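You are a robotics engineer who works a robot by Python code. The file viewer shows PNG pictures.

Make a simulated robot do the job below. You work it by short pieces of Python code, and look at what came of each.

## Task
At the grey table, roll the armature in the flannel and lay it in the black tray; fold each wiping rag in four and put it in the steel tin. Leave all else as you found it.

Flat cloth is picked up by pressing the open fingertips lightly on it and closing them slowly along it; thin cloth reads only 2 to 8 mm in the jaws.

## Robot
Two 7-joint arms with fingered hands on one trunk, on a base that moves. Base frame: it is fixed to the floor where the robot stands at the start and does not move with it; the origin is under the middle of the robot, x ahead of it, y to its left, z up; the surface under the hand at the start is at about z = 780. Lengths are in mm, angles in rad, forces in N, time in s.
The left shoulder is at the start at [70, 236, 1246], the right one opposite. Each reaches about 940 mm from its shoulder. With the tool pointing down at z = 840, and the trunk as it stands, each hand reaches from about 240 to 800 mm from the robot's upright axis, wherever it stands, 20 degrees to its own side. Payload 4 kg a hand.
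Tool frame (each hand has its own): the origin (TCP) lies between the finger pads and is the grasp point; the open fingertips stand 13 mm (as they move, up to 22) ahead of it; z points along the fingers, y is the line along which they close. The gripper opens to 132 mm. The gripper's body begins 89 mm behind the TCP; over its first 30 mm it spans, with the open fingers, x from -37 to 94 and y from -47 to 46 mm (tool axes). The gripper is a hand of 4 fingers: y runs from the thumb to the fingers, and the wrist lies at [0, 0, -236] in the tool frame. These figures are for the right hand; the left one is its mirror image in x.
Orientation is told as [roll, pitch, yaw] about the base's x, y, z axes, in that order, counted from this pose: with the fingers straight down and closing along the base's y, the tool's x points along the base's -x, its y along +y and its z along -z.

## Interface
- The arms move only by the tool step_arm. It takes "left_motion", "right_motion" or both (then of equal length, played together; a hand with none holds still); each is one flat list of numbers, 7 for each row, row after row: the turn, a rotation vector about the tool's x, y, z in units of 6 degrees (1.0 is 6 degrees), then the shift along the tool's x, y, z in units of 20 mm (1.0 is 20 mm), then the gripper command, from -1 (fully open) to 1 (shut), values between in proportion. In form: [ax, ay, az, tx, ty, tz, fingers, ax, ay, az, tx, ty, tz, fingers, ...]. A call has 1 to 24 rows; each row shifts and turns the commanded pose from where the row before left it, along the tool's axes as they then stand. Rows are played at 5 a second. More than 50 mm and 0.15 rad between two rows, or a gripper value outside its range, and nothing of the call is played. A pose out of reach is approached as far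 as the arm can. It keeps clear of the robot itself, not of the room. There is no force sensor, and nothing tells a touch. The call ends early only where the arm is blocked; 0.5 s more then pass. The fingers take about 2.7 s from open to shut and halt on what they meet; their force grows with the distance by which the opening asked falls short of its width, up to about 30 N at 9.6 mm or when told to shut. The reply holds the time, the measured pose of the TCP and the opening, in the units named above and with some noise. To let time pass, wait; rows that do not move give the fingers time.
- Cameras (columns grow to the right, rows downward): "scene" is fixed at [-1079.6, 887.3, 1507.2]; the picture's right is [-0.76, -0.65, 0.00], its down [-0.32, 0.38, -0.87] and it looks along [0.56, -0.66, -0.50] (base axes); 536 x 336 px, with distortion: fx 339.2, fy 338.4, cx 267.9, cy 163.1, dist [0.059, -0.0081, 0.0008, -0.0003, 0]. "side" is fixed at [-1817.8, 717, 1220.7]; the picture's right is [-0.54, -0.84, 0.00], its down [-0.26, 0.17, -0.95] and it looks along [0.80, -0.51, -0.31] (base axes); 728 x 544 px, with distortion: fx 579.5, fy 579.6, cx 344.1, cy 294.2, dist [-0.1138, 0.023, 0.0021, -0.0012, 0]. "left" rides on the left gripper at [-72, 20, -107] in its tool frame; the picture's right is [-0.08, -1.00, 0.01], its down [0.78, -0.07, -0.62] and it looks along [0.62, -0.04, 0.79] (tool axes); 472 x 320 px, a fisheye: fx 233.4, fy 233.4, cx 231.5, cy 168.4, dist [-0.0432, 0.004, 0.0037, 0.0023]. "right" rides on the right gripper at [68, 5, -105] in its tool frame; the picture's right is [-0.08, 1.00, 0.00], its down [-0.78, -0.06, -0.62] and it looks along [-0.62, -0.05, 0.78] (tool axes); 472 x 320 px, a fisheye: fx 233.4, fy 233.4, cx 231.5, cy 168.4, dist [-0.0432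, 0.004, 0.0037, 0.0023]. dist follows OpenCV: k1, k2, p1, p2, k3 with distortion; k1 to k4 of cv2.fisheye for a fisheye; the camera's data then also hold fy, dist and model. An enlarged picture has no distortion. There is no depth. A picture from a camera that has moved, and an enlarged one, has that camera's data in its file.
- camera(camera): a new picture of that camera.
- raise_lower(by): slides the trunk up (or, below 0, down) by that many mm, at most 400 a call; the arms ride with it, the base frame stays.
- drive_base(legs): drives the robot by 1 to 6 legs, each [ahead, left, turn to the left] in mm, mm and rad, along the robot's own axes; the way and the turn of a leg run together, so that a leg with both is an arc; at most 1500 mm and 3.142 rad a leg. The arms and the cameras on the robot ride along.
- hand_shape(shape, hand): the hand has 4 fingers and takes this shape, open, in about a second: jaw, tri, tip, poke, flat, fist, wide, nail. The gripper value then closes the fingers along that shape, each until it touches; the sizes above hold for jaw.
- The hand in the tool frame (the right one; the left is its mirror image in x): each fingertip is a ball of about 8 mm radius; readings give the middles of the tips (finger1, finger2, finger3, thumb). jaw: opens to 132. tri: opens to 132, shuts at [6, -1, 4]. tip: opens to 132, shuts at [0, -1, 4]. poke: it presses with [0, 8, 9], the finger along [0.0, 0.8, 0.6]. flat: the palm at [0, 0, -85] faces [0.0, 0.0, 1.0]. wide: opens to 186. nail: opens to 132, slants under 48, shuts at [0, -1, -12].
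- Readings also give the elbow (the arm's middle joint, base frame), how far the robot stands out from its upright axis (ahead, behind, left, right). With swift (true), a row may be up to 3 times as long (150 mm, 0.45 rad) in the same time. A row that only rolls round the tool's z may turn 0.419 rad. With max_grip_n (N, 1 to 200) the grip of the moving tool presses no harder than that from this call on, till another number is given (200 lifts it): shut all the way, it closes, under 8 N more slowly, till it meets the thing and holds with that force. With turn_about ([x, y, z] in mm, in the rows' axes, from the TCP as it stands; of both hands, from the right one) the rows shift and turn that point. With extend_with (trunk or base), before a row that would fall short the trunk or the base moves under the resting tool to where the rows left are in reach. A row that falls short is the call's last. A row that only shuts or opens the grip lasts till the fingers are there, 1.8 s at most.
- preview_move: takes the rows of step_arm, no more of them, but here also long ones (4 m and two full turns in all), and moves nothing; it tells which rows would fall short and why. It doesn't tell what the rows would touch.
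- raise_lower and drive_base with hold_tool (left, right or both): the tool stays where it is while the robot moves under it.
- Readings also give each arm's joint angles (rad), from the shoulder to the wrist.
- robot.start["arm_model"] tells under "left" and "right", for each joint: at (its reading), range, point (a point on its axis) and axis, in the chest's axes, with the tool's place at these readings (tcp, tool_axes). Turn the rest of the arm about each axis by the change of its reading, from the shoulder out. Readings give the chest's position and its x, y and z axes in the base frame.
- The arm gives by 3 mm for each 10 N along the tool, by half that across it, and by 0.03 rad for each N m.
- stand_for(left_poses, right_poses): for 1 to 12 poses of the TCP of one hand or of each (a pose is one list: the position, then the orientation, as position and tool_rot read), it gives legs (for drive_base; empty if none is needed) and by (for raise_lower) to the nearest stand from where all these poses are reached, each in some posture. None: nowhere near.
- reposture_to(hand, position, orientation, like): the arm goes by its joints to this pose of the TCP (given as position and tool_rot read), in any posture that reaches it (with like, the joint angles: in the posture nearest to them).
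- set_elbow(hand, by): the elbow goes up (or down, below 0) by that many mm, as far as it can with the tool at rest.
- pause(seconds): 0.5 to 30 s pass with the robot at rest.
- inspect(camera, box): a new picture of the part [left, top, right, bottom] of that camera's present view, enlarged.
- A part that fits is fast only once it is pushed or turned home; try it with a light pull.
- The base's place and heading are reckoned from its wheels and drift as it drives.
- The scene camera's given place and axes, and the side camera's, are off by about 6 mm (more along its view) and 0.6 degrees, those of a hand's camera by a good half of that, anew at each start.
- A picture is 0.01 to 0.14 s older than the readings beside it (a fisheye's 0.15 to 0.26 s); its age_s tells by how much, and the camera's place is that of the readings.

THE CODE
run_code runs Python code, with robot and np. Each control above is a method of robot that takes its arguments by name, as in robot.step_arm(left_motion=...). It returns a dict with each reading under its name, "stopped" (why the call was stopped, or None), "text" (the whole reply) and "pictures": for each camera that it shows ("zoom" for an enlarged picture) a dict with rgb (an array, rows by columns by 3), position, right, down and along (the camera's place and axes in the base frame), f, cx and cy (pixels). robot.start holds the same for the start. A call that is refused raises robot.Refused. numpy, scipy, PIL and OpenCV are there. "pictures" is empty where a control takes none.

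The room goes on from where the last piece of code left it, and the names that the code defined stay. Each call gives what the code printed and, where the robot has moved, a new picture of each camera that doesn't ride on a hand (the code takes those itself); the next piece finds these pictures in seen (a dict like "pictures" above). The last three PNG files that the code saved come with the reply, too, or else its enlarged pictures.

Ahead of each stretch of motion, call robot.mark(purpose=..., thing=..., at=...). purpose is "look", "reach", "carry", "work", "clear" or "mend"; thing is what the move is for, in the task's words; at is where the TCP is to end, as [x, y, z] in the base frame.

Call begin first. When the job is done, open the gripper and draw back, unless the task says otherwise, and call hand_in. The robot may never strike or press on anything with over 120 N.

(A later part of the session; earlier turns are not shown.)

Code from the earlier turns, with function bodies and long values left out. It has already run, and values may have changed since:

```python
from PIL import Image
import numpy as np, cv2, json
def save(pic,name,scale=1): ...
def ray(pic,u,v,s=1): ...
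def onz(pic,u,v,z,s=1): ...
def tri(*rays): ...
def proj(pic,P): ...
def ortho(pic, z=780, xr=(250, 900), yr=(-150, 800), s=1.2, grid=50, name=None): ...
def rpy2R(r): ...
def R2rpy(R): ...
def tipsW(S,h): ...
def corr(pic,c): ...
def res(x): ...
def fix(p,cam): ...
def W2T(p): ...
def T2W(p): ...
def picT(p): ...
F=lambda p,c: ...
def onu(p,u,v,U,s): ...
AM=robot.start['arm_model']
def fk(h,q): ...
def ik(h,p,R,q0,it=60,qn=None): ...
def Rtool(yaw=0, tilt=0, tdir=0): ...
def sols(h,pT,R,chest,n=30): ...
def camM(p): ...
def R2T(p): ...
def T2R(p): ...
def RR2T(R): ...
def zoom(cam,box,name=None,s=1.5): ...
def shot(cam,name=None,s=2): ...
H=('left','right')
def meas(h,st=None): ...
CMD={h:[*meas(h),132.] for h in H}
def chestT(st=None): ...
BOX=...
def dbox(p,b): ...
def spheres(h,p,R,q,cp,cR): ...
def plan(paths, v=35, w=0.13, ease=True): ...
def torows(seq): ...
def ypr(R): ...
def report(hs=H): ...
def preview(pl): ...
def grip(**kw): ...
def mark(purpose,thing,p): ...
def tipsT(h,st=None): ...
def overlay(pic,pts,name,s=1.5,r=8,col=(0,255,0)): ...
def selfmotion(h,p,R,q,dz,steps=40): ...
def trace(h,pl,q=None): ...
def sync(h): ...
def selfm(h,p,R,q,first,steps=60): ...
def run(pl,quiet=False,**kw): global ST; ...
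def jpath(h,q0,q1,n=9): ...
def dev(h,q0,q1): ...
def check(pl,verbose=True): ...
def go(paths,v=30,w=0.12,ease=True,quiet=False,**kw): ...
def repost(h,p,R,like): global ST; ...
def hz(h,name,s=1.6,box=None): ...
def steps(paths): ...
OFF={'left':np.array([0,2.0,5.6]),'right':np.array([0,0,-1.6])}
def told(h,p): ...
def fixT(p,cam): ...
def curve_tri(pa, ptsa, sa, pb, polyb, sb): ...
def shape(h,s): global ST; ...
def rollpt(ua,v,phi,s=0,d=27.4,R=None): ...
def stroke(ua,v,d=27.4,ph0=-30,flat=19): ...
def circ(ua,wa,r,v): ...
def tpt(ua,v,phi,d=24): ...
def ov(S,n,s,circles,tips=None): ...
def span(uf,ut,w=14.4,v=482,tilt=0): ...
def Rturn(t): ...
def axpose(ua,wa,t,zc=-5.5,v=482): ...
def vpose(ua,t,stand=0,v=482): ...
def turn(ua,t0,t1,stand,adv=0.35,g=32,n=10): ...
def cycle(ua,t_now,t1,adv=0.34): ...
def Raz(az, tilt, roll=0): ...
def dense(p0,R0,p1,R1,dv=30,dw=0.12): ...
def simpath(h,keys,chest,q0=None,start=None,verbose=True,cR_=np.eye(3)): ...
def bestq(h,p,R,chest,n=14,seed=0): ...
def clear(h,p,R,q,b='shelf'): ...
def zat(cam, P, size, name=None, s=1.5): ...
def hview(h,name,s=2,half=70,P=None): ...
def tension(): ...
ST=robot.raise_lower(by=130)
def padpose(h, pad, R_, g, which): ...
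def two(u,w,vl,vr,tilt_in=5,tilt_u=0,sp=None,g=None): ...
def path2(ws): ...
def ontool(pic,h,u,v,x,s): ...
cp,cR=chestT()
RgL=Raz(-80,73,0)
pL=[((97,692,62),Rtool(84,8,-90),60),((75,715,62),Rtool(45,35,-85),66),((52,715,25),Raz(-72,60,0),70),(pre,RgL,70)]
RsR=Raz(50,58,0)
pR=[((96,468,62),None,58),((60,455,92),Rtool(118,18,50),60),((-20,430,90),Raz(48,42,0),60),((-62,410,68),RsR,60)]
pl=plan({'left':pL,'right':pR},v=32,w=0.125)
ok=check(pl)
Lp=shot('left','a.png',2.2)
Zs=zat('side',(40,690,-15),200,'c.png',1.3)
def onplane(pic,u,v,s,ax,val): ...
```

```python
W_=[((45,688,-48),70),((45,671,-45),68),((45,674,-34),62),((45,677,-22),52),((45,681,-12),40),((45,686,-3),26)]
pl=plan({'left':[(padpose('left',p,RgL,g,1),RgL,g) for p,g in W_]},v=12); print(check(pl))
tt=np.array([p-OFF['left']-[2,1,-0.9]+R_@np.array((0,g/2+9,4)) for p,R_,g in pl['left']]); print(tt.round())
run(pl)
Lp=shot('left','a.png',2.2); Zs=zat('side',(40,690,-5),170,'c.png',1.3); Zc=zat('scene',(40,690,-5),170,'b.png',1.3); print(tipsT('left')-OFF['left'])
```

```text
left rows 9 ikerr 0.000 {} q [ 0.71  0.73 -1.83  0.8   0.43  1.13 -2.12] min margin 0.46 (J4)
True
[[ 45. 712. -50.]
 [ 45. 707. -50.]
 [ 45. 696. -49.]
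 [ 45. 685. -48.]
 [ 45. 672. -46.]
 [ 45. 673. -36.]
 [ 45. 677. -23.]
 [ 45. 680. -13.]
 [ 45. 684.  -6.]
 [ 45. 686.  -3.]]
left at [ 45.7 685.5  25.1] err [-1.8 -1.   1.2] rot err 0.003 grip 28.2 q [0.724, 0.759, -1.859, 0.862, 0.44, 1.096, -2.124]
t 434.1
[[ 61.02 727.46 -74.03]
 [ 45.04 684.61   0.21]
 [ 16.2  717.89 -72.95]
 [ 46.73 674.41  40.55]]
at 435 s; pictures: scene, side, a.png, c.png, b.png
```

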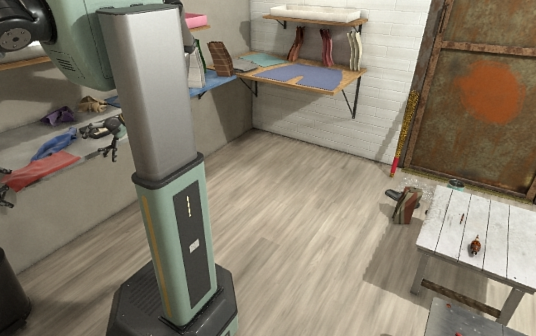

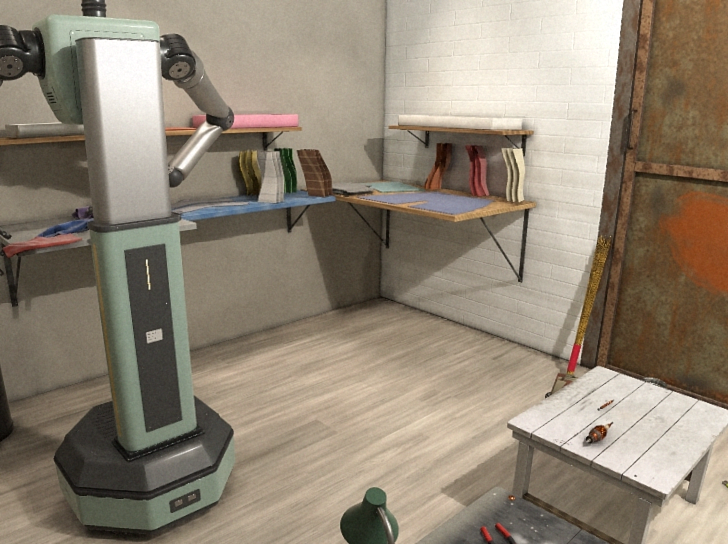

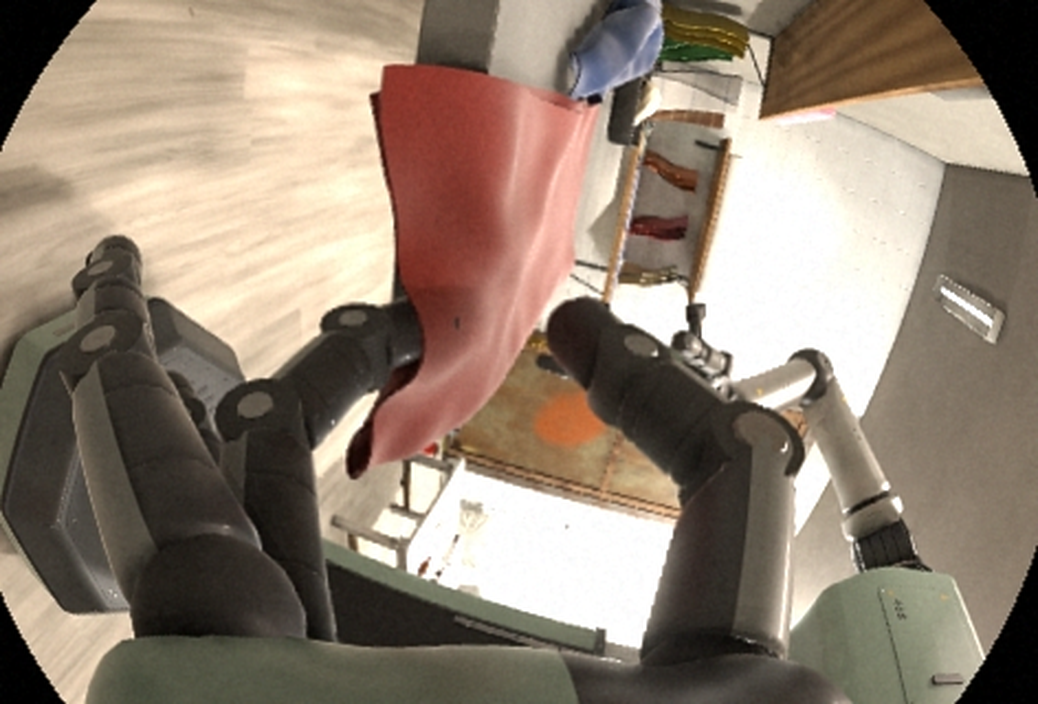

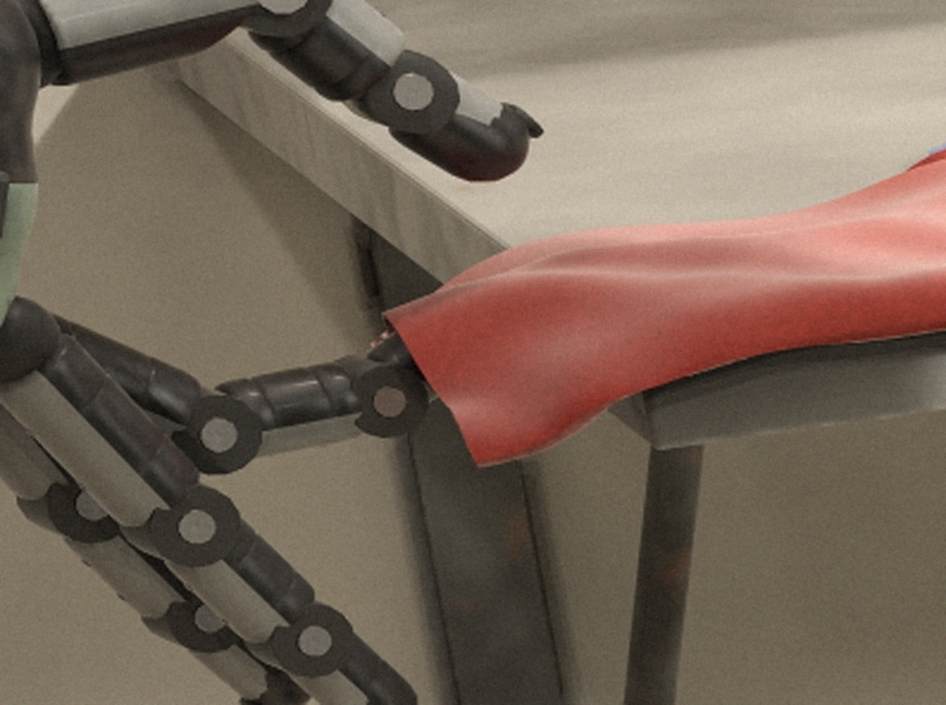

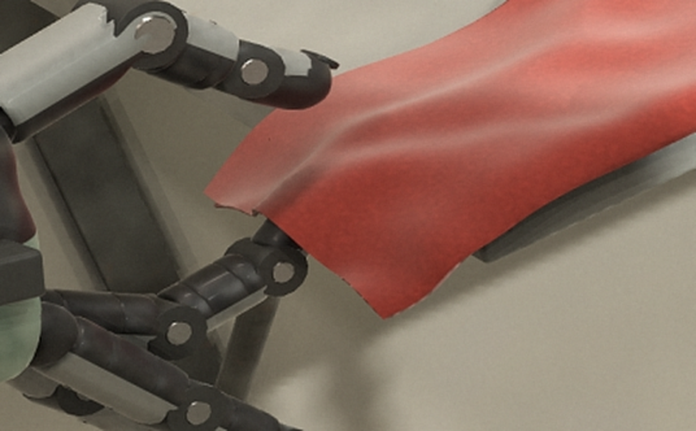

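```python
pc=padpose('left',(45,686,-1),RgL,2,1); p0=CMD['left'][0]
run(steps({'left':[(p0+(pc-p0)*0.5,RgL,13),(pc,RgL,0),(pc,RgL,-18),(pc,RgL,-18)]}),max_grip_n=16)
print(ST['left_fingertips'])
Lp=hview('left','a.png',2,90); Zs=zat('side',(40,690,-5),170,'c.png',1.3); Zc=zat('scene',(40,690,-5),170,'b.png',1.3); print(tipsT('left')-OFF['left'])
```

```text
left at [ 44.1 688.7  15.3] err [-2.7 -1.2  0.9] rot err 0.003 grip 0.0 q [0.691, 0.728, -1.827, 0.792, 0.44, 1.134, -2.129]
t 436.0
[[-22.7, 103.2, -12.0], [0.1, 7.0, 6.5], [23.5, 102.8, -11.8], [0.6, -9.8, 4.2]]
[[ 58.99 731.69 -85.52]
 [ 44.75 682.6    1.11]
 [ 13.56 723.28 -85.11]
 [ 44.77 679.85  17.84]]
at 436 s; pictures: scene, side, a.png, c.png, b.png
```

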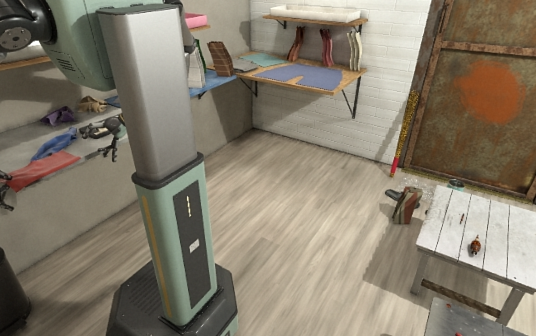

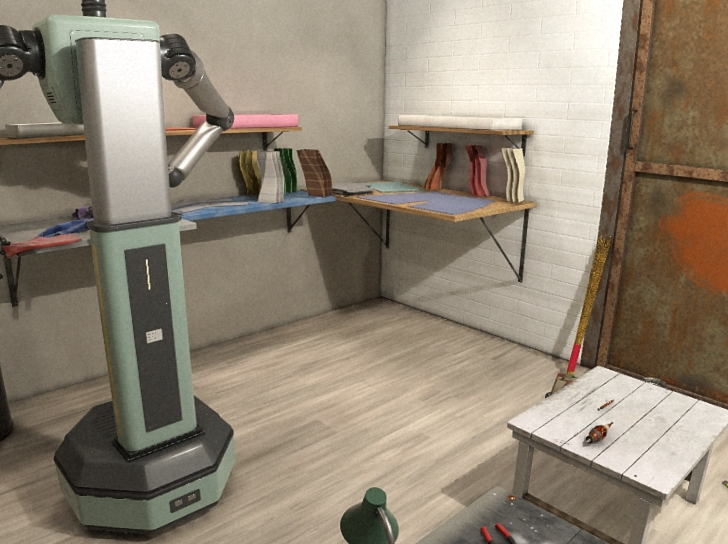

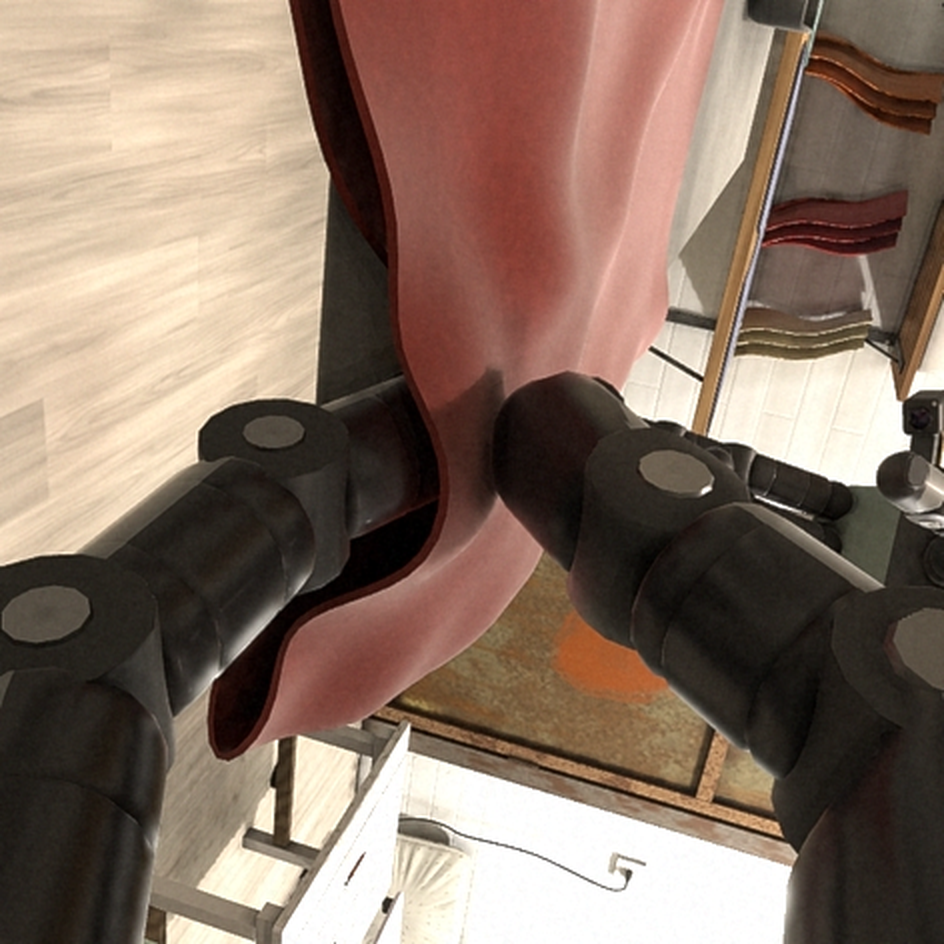

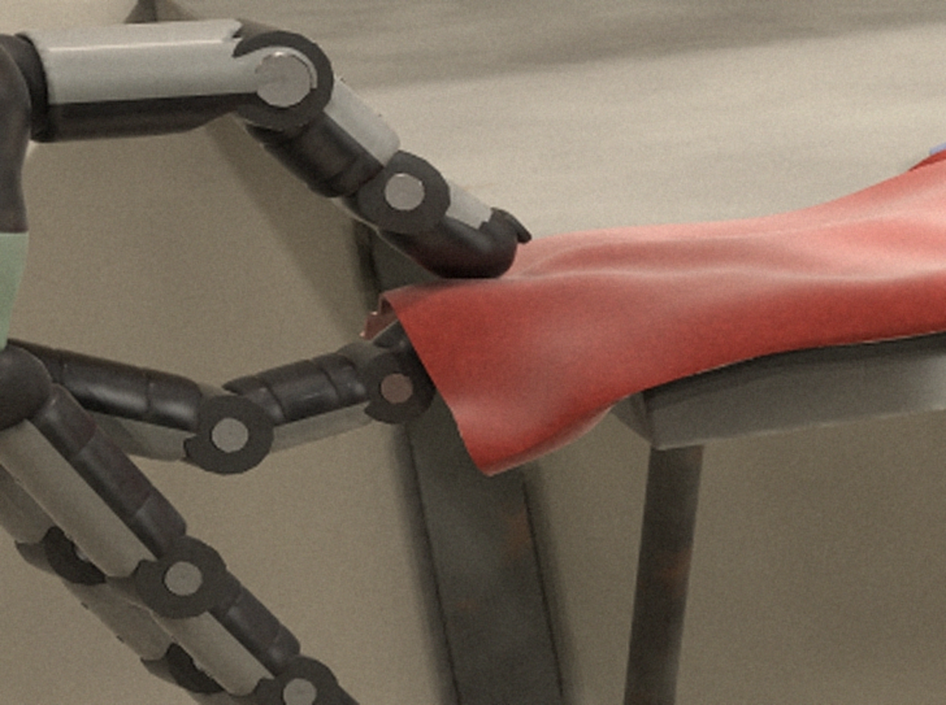

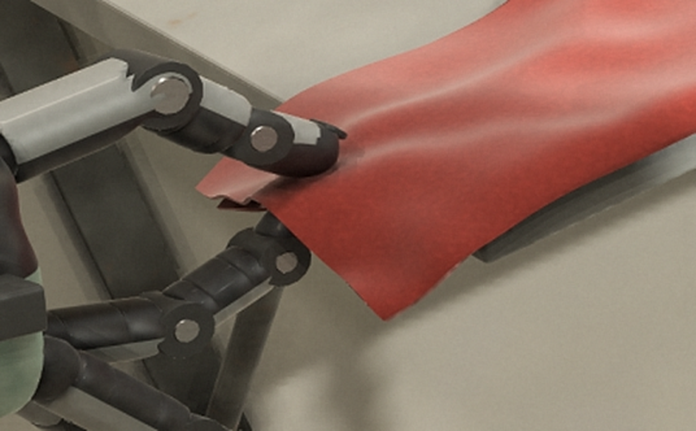

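```python
ST=robot.pause(seconds=0.5); report(['left']); print(ST['left_fingertips'])
f=shot('left'); c=proj(f,meas('left')[0]-OFF['left']); print(c)
z_=zoom('left',[c[0]-50,c[1]-55,c[0]+30,c[1]+55])
im=np.clip((z_['rgb']/255.)**0.5*255,0,255).astype(np.uint8); Image.fromarray(im).resize((im.shape[1]*2,im.shape[0]*2),Image.LANCZOS).save('a.png')
Zr=zat('right',(40,690,0),170,'b.png',1.5)
```

```text
left at [ 44.2 688.8  15.4] err [-2.7 -1.1  1. ] rot err 0.003 grip 0.0 q [0.691, 0.728, -1.827, 0.792, 0.44, 1.134, -2.129]
[[-23.0, 89.9, -2.7], [0.0, 5.5, 5.4], [23.8, 90.9, -2.1], [0.6, -9.8, 4.2]]
[227.6  157.12]
at 437 s; pictures: scene, side, a.png, b.png
```

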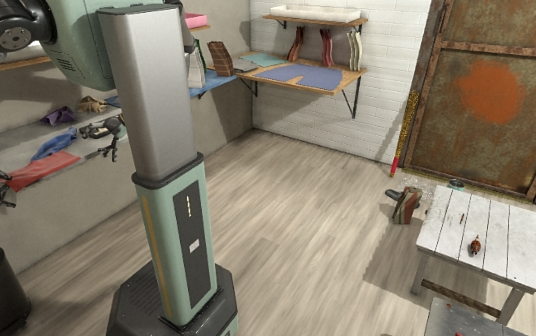

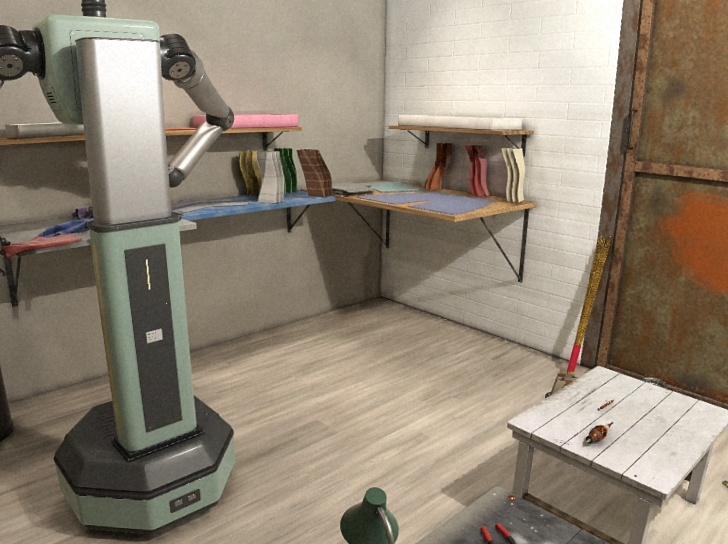

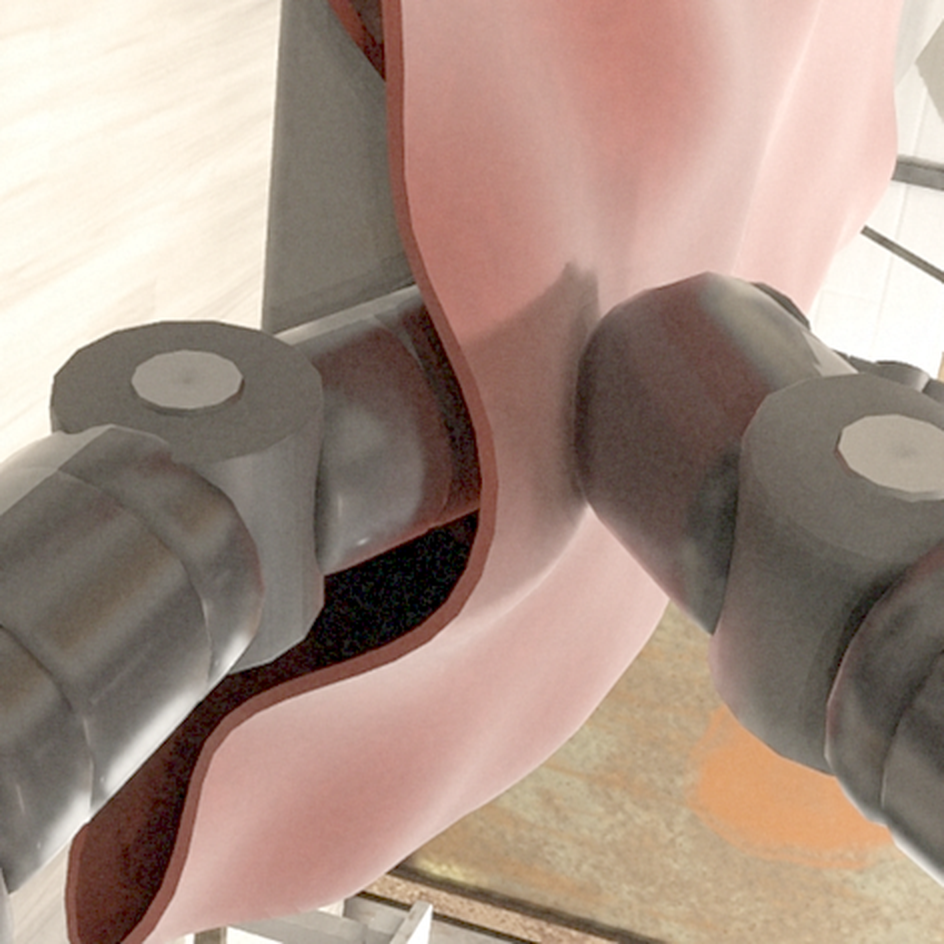

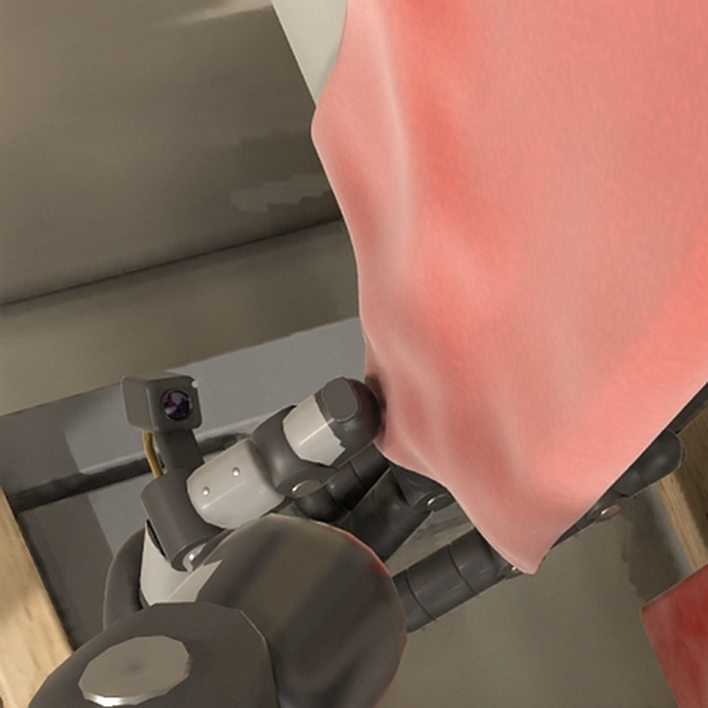

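```python
def pinchpose(h,p,R_,g=None,sp=None): return (padpose(h,p,R_,-18,1),R_,g,sp)
mark('work','red wiping rag',(45,474,20))
go({'left':[pinchpose('left',(45,679,28),Raz(-80,68,0)),pinchpose('left',(45,660,62),Raz(-82,56,0))]},v=16,w=0.08)
print(ST['left_fingertips'])
Lp=shot('left','a.png',2.2); Zs=zat('side',(40,660,35),190,'c.png',1.3); Zc=zat('scene',(40,660,35),190,'b.png',1.3)
```

```text
left rows 6 ikerr 0.000 {} q [ 1.23  0.9  -2.3   1.38  0.17  0.66 -2.21] min margin 0.26 (J3)
left at [ 44.3 665.3  69.8] err [-2.3 -1.   0.9] rot err 0.005 grip 0.0 q [1.197, 0.939, -2.208, 1.426, 0.072, 0.639, -2.286]
t 438.8
[[-23.6, 77.7, 2.9], [0.0, 5.5, 5.4], [23.5, 80.2, 2.9], [0.6, -9.8, 4.2]]
at 439 s; pictures: scene, side, a.png, c.png, b.png
```

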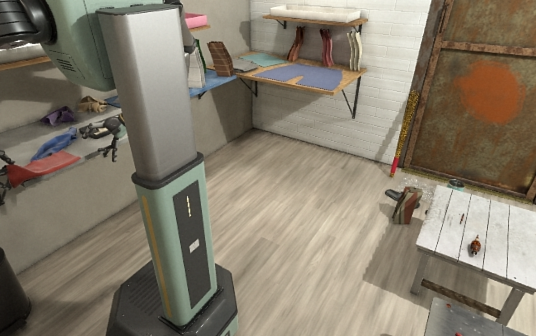

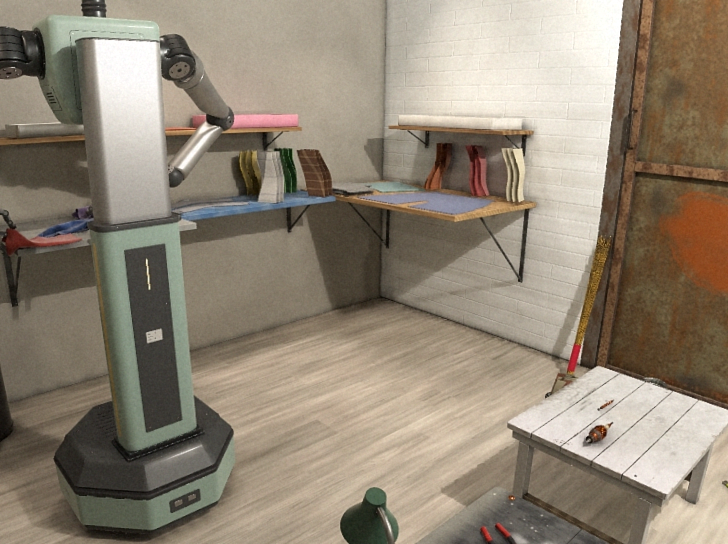

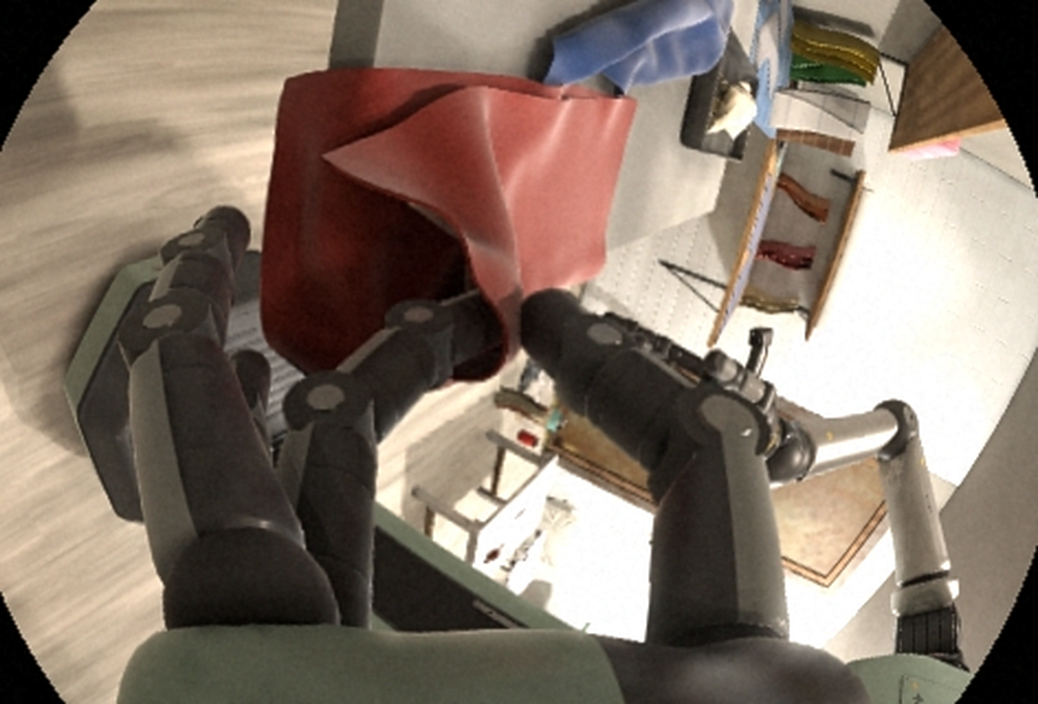

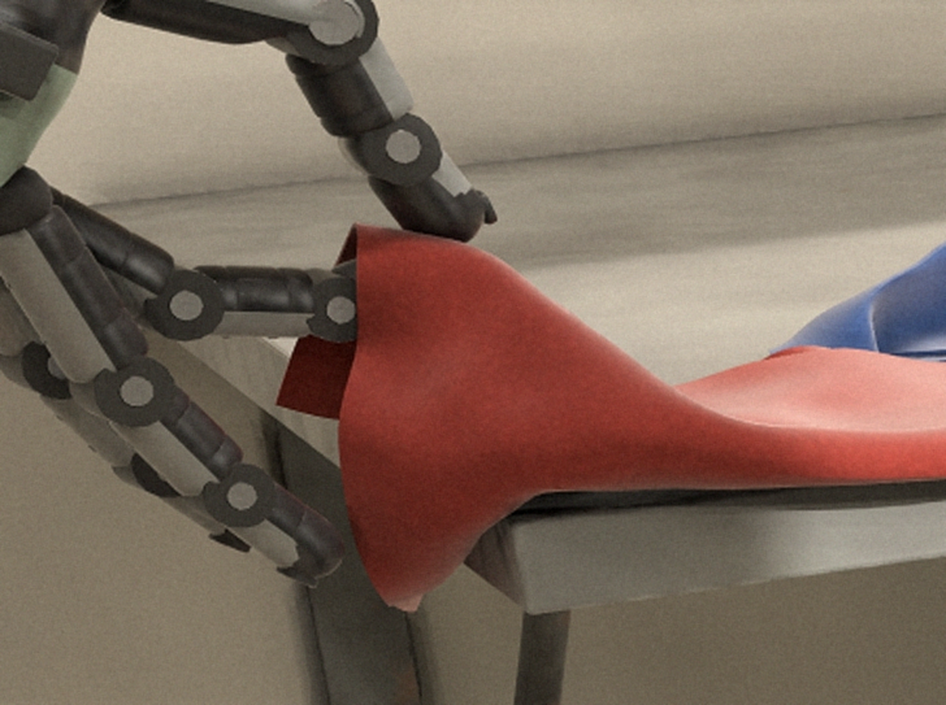

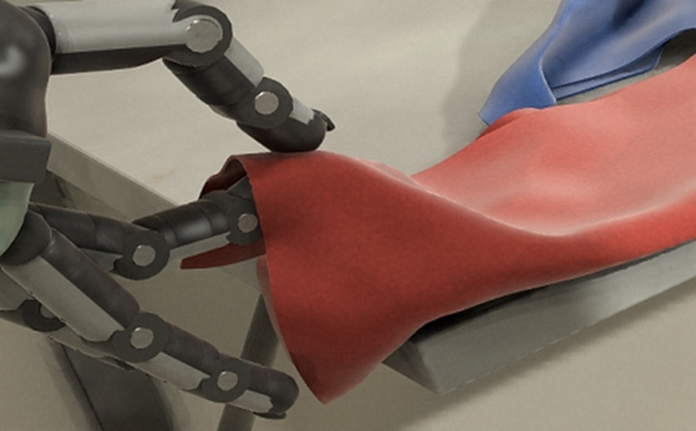

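```python
mark('mend',"red wiping rag's left edge",(45,715,-5))
RgL2=Raz(-87,72,0)
go({'left':[pinchpose('left',(45,680,28),Raz(-82,67,0)),pinchpose('left',(45,687,7),Raz(-83,72,0))]},v=16,w=0.08)
R_=CMD['left'][1]
run(steps({'left':[(None,None,8)]}),quiet=True)
go({'left':[(padpose('left',(45,694,-8),R_,24,1),R_,24),(padpose('left',(45,722,-22),RgL2,36,1),RgL2,36)]},v=14)
shape('left','jaw')
Lp=shot('left','a.png',2.2); Zs=zat('side',(40,670,0),190,'c.png',1.3); Zc=zat('scene',(40,670,0),190,'b.png',1.3); print(tipsT('left')-OFF['left'])
```

```text
left rows 6 ikerr 0.000 {} q [ 0.7   0.68 -1.82  0.68  0.36  1.23 -2.18] min margin 0.36 (J3)
left at [ 44.2 691.9  13.6] err [-2.3 -1.9  0.7] rot err 0.004 grip 0.0 q [0.712, 0.705, -1.827, 0.742, 0.354, 1.199, -2.196]
t 440.6
left rows 5 ikerr 0.001 {} q [ 0.68  0.55 -1.76  0.36  0.26  1.47 -2.26] min margin 0.33 (J4)
left at [ 45.6 719.2  10. ] err [-1.7 -1.2  0.4] rot err 0.005 grip 34.5 q [0.693, 0.609, -1.785, 0.482, 0.304, 1.408, -2.241]
t 443.3
left jaw None [[-22.7, 74.4, 5.0], [0.5, 72.7, 5.8], [23.3, 74.5, 5.1], [0.3, -74.0, 5.0]]
[[ 67.9  736.73 -67.6 ]
 [ 44.8  734.19 -66.34]
 [ 21.97 734.17 -67.95]
 [ 46.72 689.71  73.44]]
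at 445 s; pictures: scene, side, a.png, c.png, b.png
```

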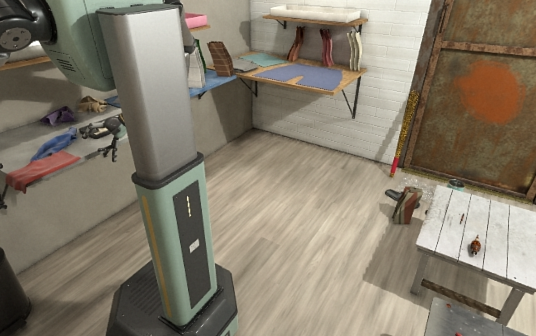

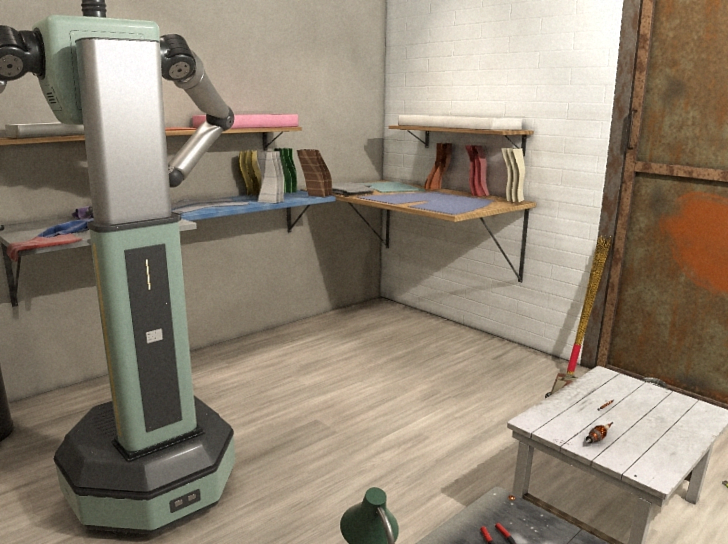

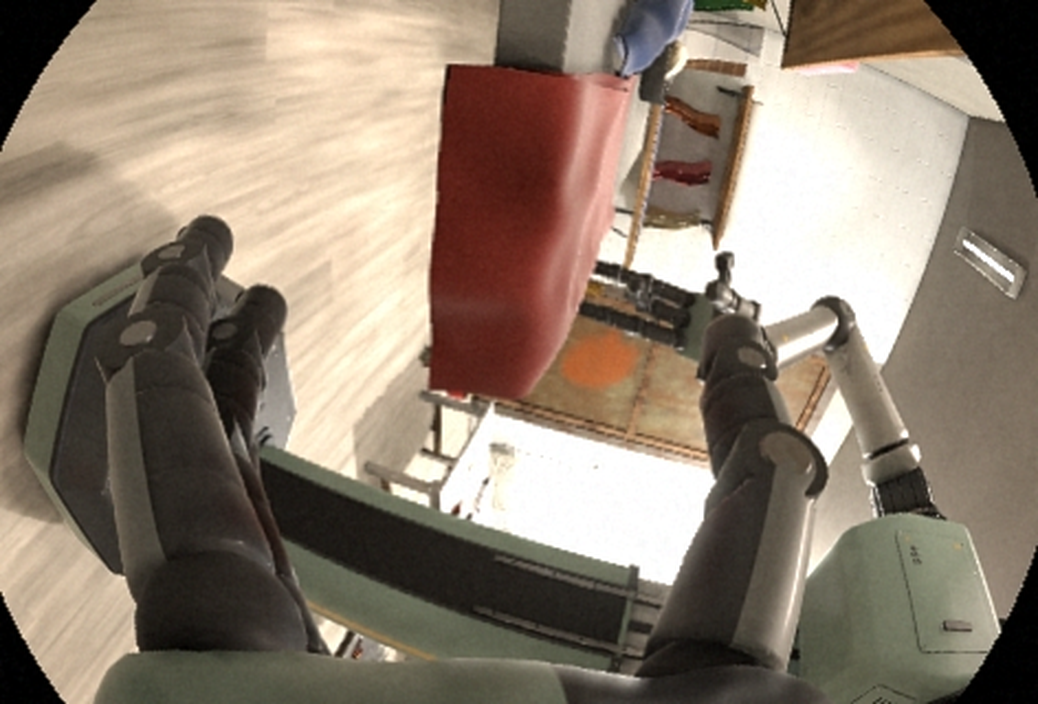

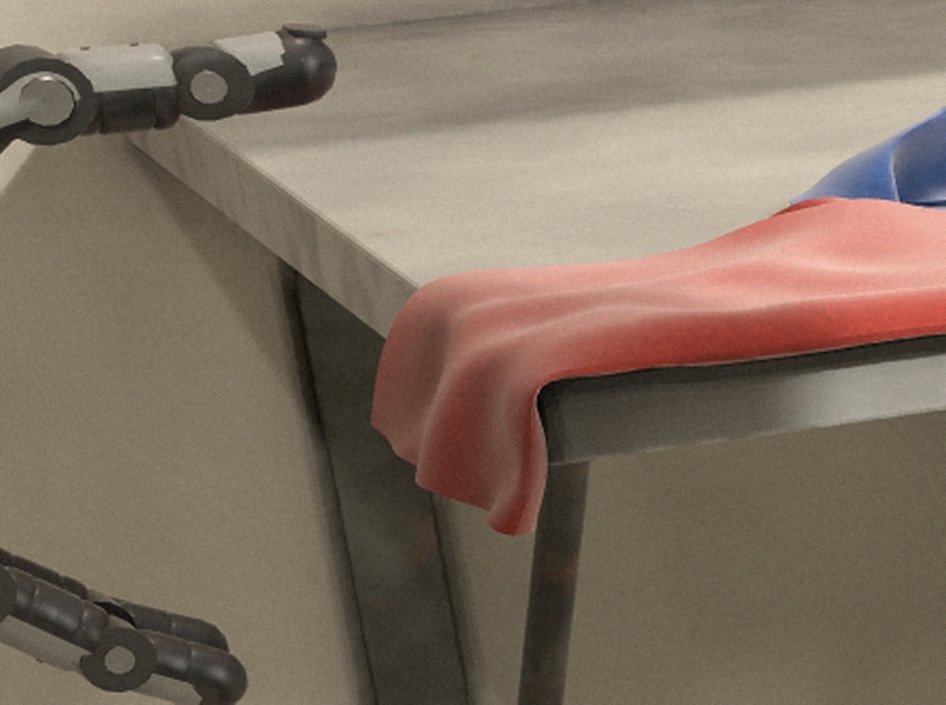

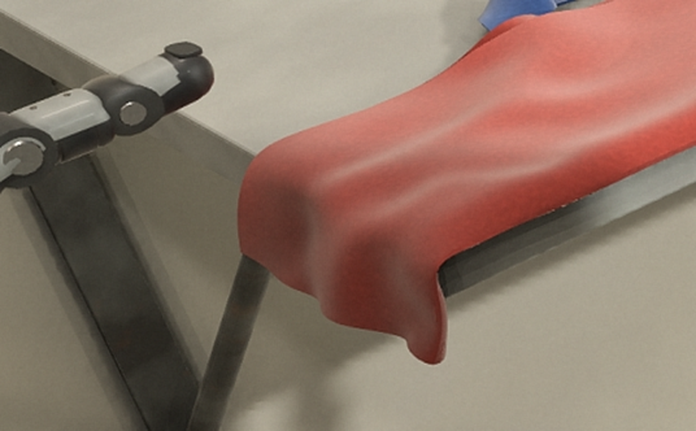

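```python
print('corner',tri(ray(Lp,447,66,2.2),ray(Zs,371,424,1.3)))
print('front',tri(ray(Lp,429,388,2.2),ray(Zs,487,520,1.3)))
print('bump',tri(ray(Lp,431,290,2.2),ray(Zs,415,481,1.3)))
print('thumb',tri(ray(Lp,735,345,2.2),ray(Zs,303,70,1.3)))
print('hem at v=678',[onplane(Lp,u,v,2.2,1,678) for u,v in [(447,66),(440,130),(436,200),(432,270),(430,330),(429,388)]])
print('table lower/upper edge at v=664',onplane(Lp,499,30,2.2,1,664),onplane(Lp,570,30,2.2,1,664))
Rp=shot('right','b.png',2.2); Sd=zat('side',(100,640,-80),300,'c.png',1.3)
```

```text
corner (array([108.41, 683.61, -28.99]), [1.1, 1.1])
front (array([ -1.81, 680.32, -32.35]), [1.4, 1.4])
bump (array([ 40.85, 686.89, -29.47]), [1.8, 1.8])
thumb (array([ 50.82, 692.36,  66.05]), [4.9, 4.9])
hem at v=678 [array([108.5, 678. , -30.4]), array([ 89. , 678. , -31.1]), array([ 67.2, 678. , -31.1]), array([ 43.9, 678. , -31.5]), array([ 21.6, 678. , -31.7]), array([ -3. , 678. , -31.9])]
table lower/upper edge at v=664 [121. 664. -21.] [123. 664.  -0.]
at 445 s; pictures: b.png, c.png
```

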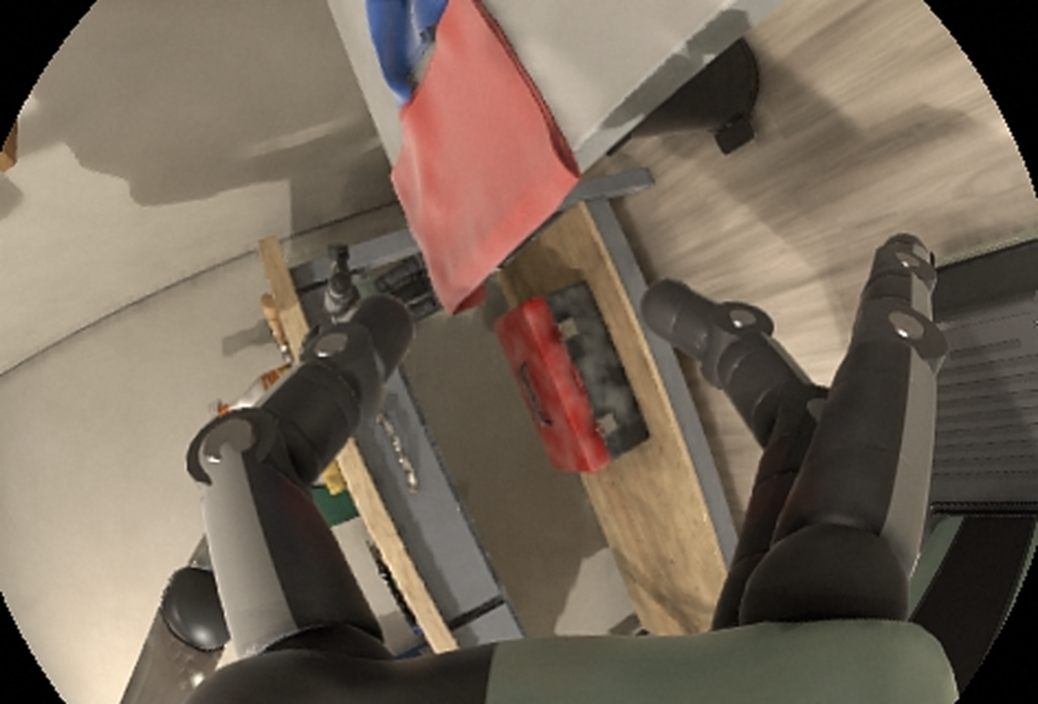

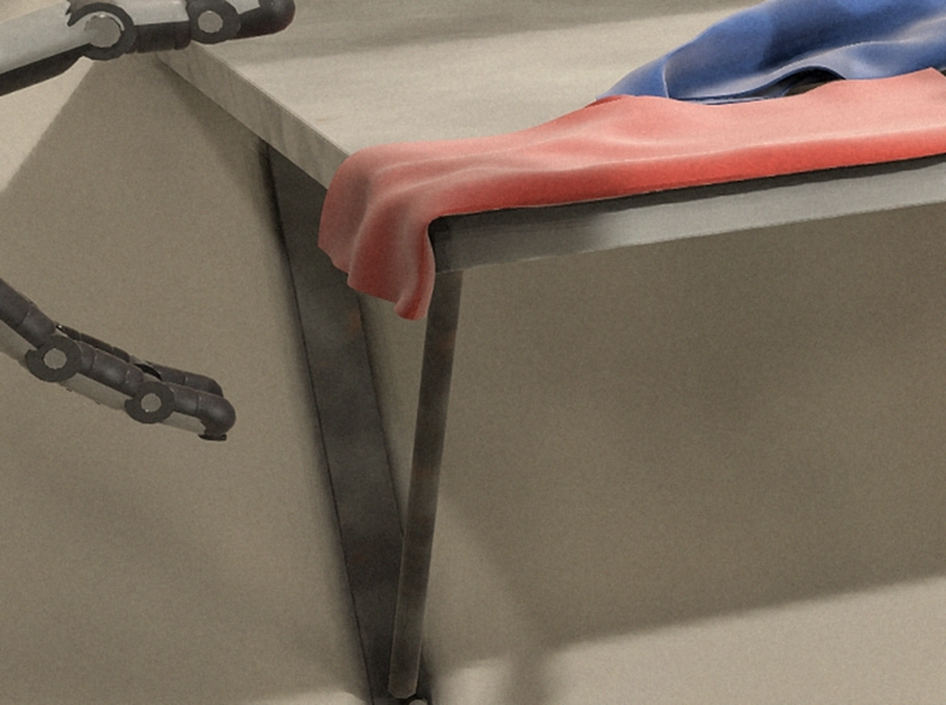

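```python
print('plate',[onplane(Sd,u,v,1.3,0,512) for u,v in [(270,150),(372,700),(420,700)]])
for vv in (600,610,620): print(vv,'strut',[onplane(Sd,u,v,1.3,1,vv) for u,v in [(447,275),(425,480),(402,692)]])
```

```text
plate [array([512. , 631.6, -70.9]), array([ 512. ,  633.2, -331. ]), array([ 512. ,  614.1, -335.3])]
600 strut [array([ 350.7,  600. , -102.4]), array([ 484.9,  600. , -225. ]), array([ 642.9,  600. , -368.8])]
610 strut [array([294.2, 610. , -89.8]), array([ 425.3,  610. , -209.5]), array([ 579.6,  610. , -350. ])]
620 strut [array([237.7, 620. , -77.2]), array([ 365.7,  620. , -194.1]), array([ 516.3,  620. , -331.2])]
at 445 s; pictures: none, as the robot has not moved
```

```python
mark('reach',"red wiping rag's left edge",(45,682,8))
W_=[((45,700,-60),90),((45,664,-55),68),((45,655,-47),60),((45,655,-38),52),((45,667,-36),50),((45,675,-29),48)]
pl=plan({'left':[(padpose('left',p,RgL2,g,1),RgL2,g) for p,g in W_]},v=11); print(check(pl))
tt=np.array([p-OFF['left']-[2,1,-0.9]+R_@np.array((0,g/2+9,4)) for p,R_,g in pl['left']]); print(tt.round().tolist())
run(pl)
Lp=hview('left','a.png',2,110,P=(60,675,-15)); Zs=zat('side',(40,690,-5),170,'c.png',1.3); Zc=zat('scene',(40,690,-5),170,'b.png',1.3); print(tipsT('left')-OFF['left'])
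```

```text
left rows 12 ikerr 0.001 {} q [ 0.72  0.6  -1.85  0.61  0.34  1.28 -2.2 ] min margin 0.31 (J4)
True
[[44.0, 737.0, -68.0], [44.0, 733.0, -67.0], [45.0, 724.0, -66.0], [45.0, 714.0, -64.0], [45.0, 704.0, -61.0], [45.0, 693.0, -59.0], [45.0, 682.0, -58.0], [45.0, 671.0, -57.0], [45.0, 659.0, -52.0], [45.0, 655.0, -40.0], [45.0, 662.0, -37.0], [45.0, 672.0, -33.0], [45.0, 675.0, -29.0]]
left at [ 45.3 670.4   9.4] err [-2.  -1.2  1.1] rot err 0.003 grip 47.1 q [0.738, 0.639, -1.88, 0.682, 0.365, 1.232, -2.189]
t 447.4
[[ 68.11 674.47 -27.76]
 [ 44.98 672.51 -26.81]
 [ 22.09 671.78 -27.04]
 [ 45.96 656.04  33.44]]
at 447 s; pictures: scene, side, a.png, c.png, b.png
```

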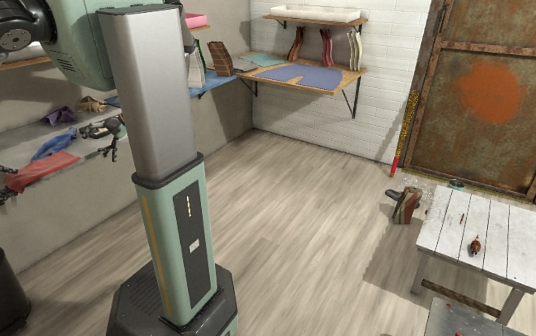

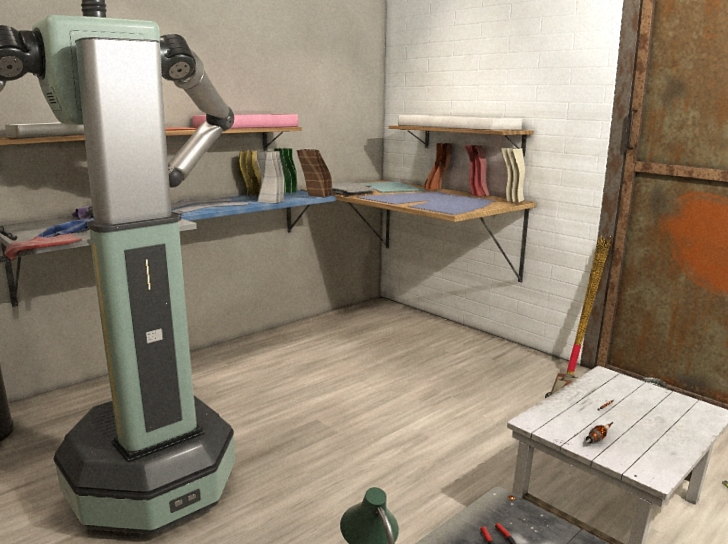

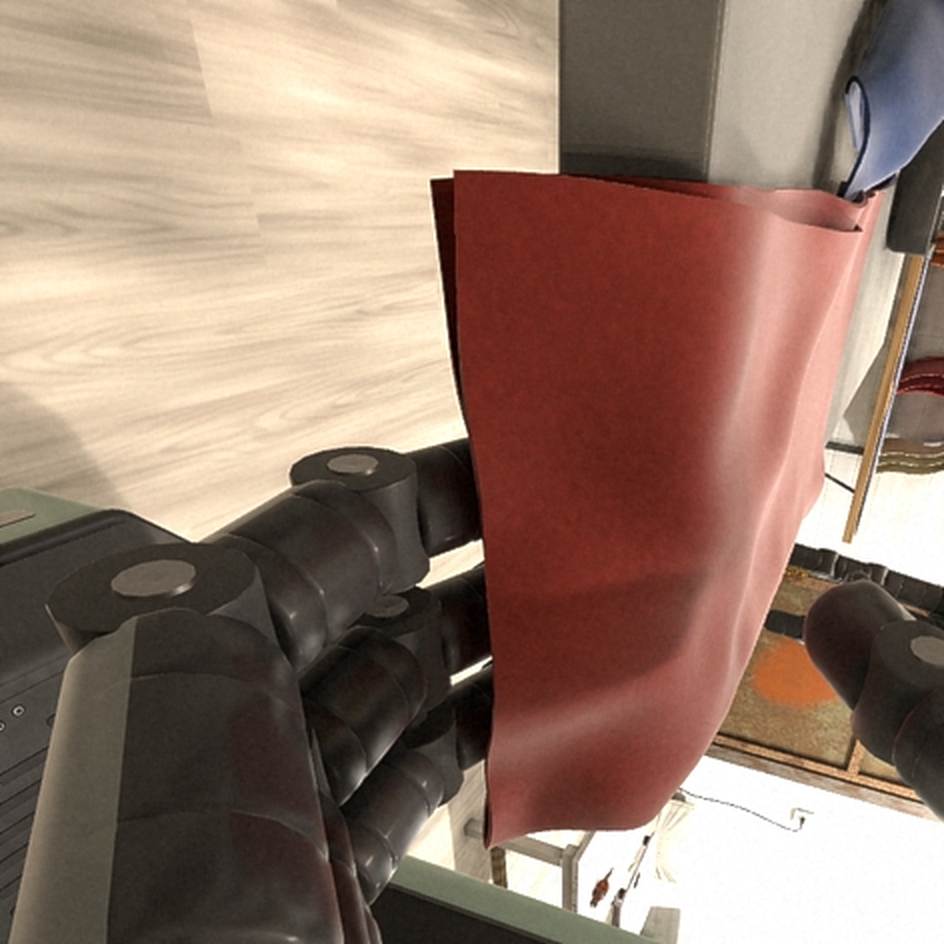

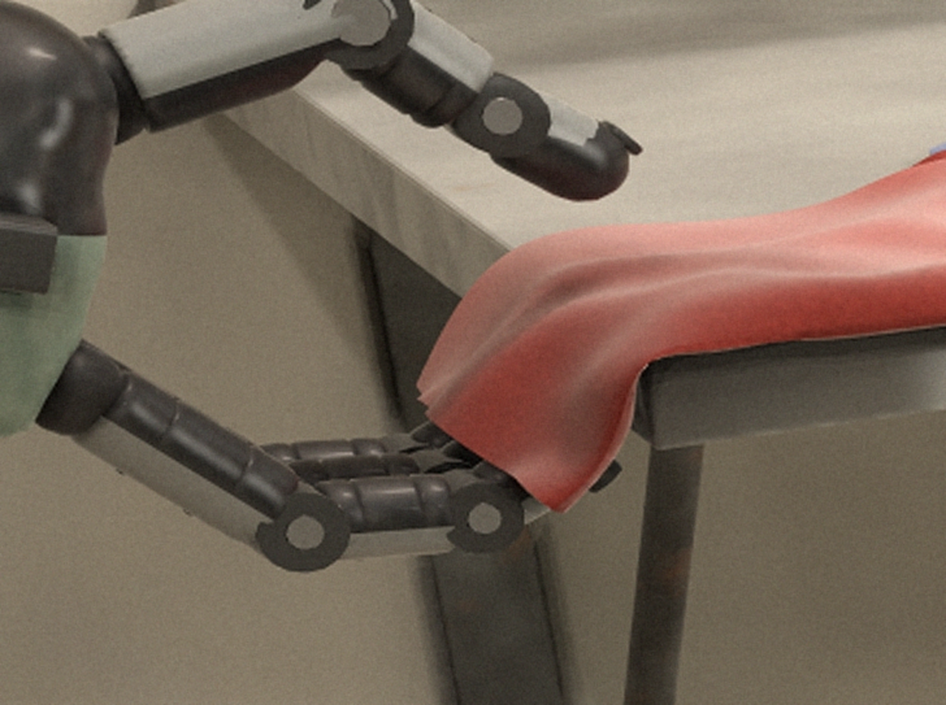

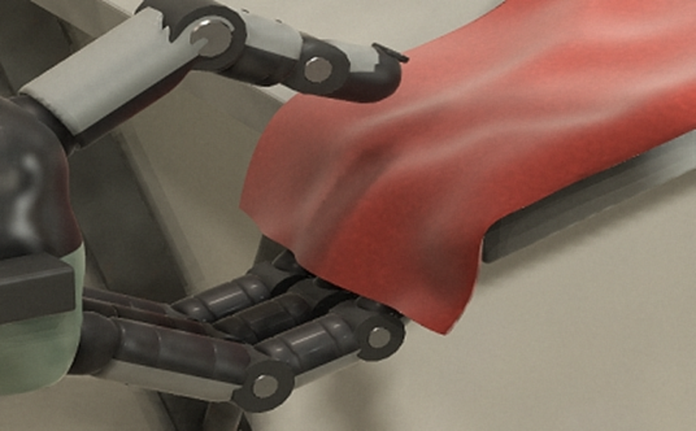

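```python
W_=[((45,680,-18),40),((45,682,-8),28),((45,683,-3),16),((45,683,-1),4)]
pl=plan({'left':[(padpose('left',p,RgL2,g,1),RgL2,g) for p,g in W_]},v=10); assert check(pl)
pl['left']+= [(pl['left'][-1][0],RgL2,-18)]*2
run(pl,max_grip_n=8); print(ST['left_fingertips'])
Lp=hview('left','a.png',2,110); Zs=zat('side',(40,690,-5),170,'c.png',1.3); Zc=zat('scene',(40,690,-5),170,'b.png',1.3); print(tipsT('left')-OFF['left'])
```

```text
left rows 6 ikerr 0.000 {} q [ 0.73  0.63 -1.85  0.62  0.35  1.3  -2.19] min margin 0.57 (J4)
left at [ 44.8 685.   16.4] err [-2.2 -1.4  1. ] rot err 0.003 grip 0.0 q [0.745, 0.667, -1.88, 0.691, 0.37, 1.251, -2.182]
t 450.0
[[-22.2, 2.9, 5.9], [0.8, 6.1, 7.4], [23.1, 0.8, 5.8], [0.2, -11.7, 4.6]]
[[ 67.24 679.45   6.29]
 [ 44.3  677.8    2.71]
 [ 22.02 676.52   8.18]
 [ 45.   675.01  20.51]]
at 451 s; pictures: scene, side, a.png, c.png, b.png
```

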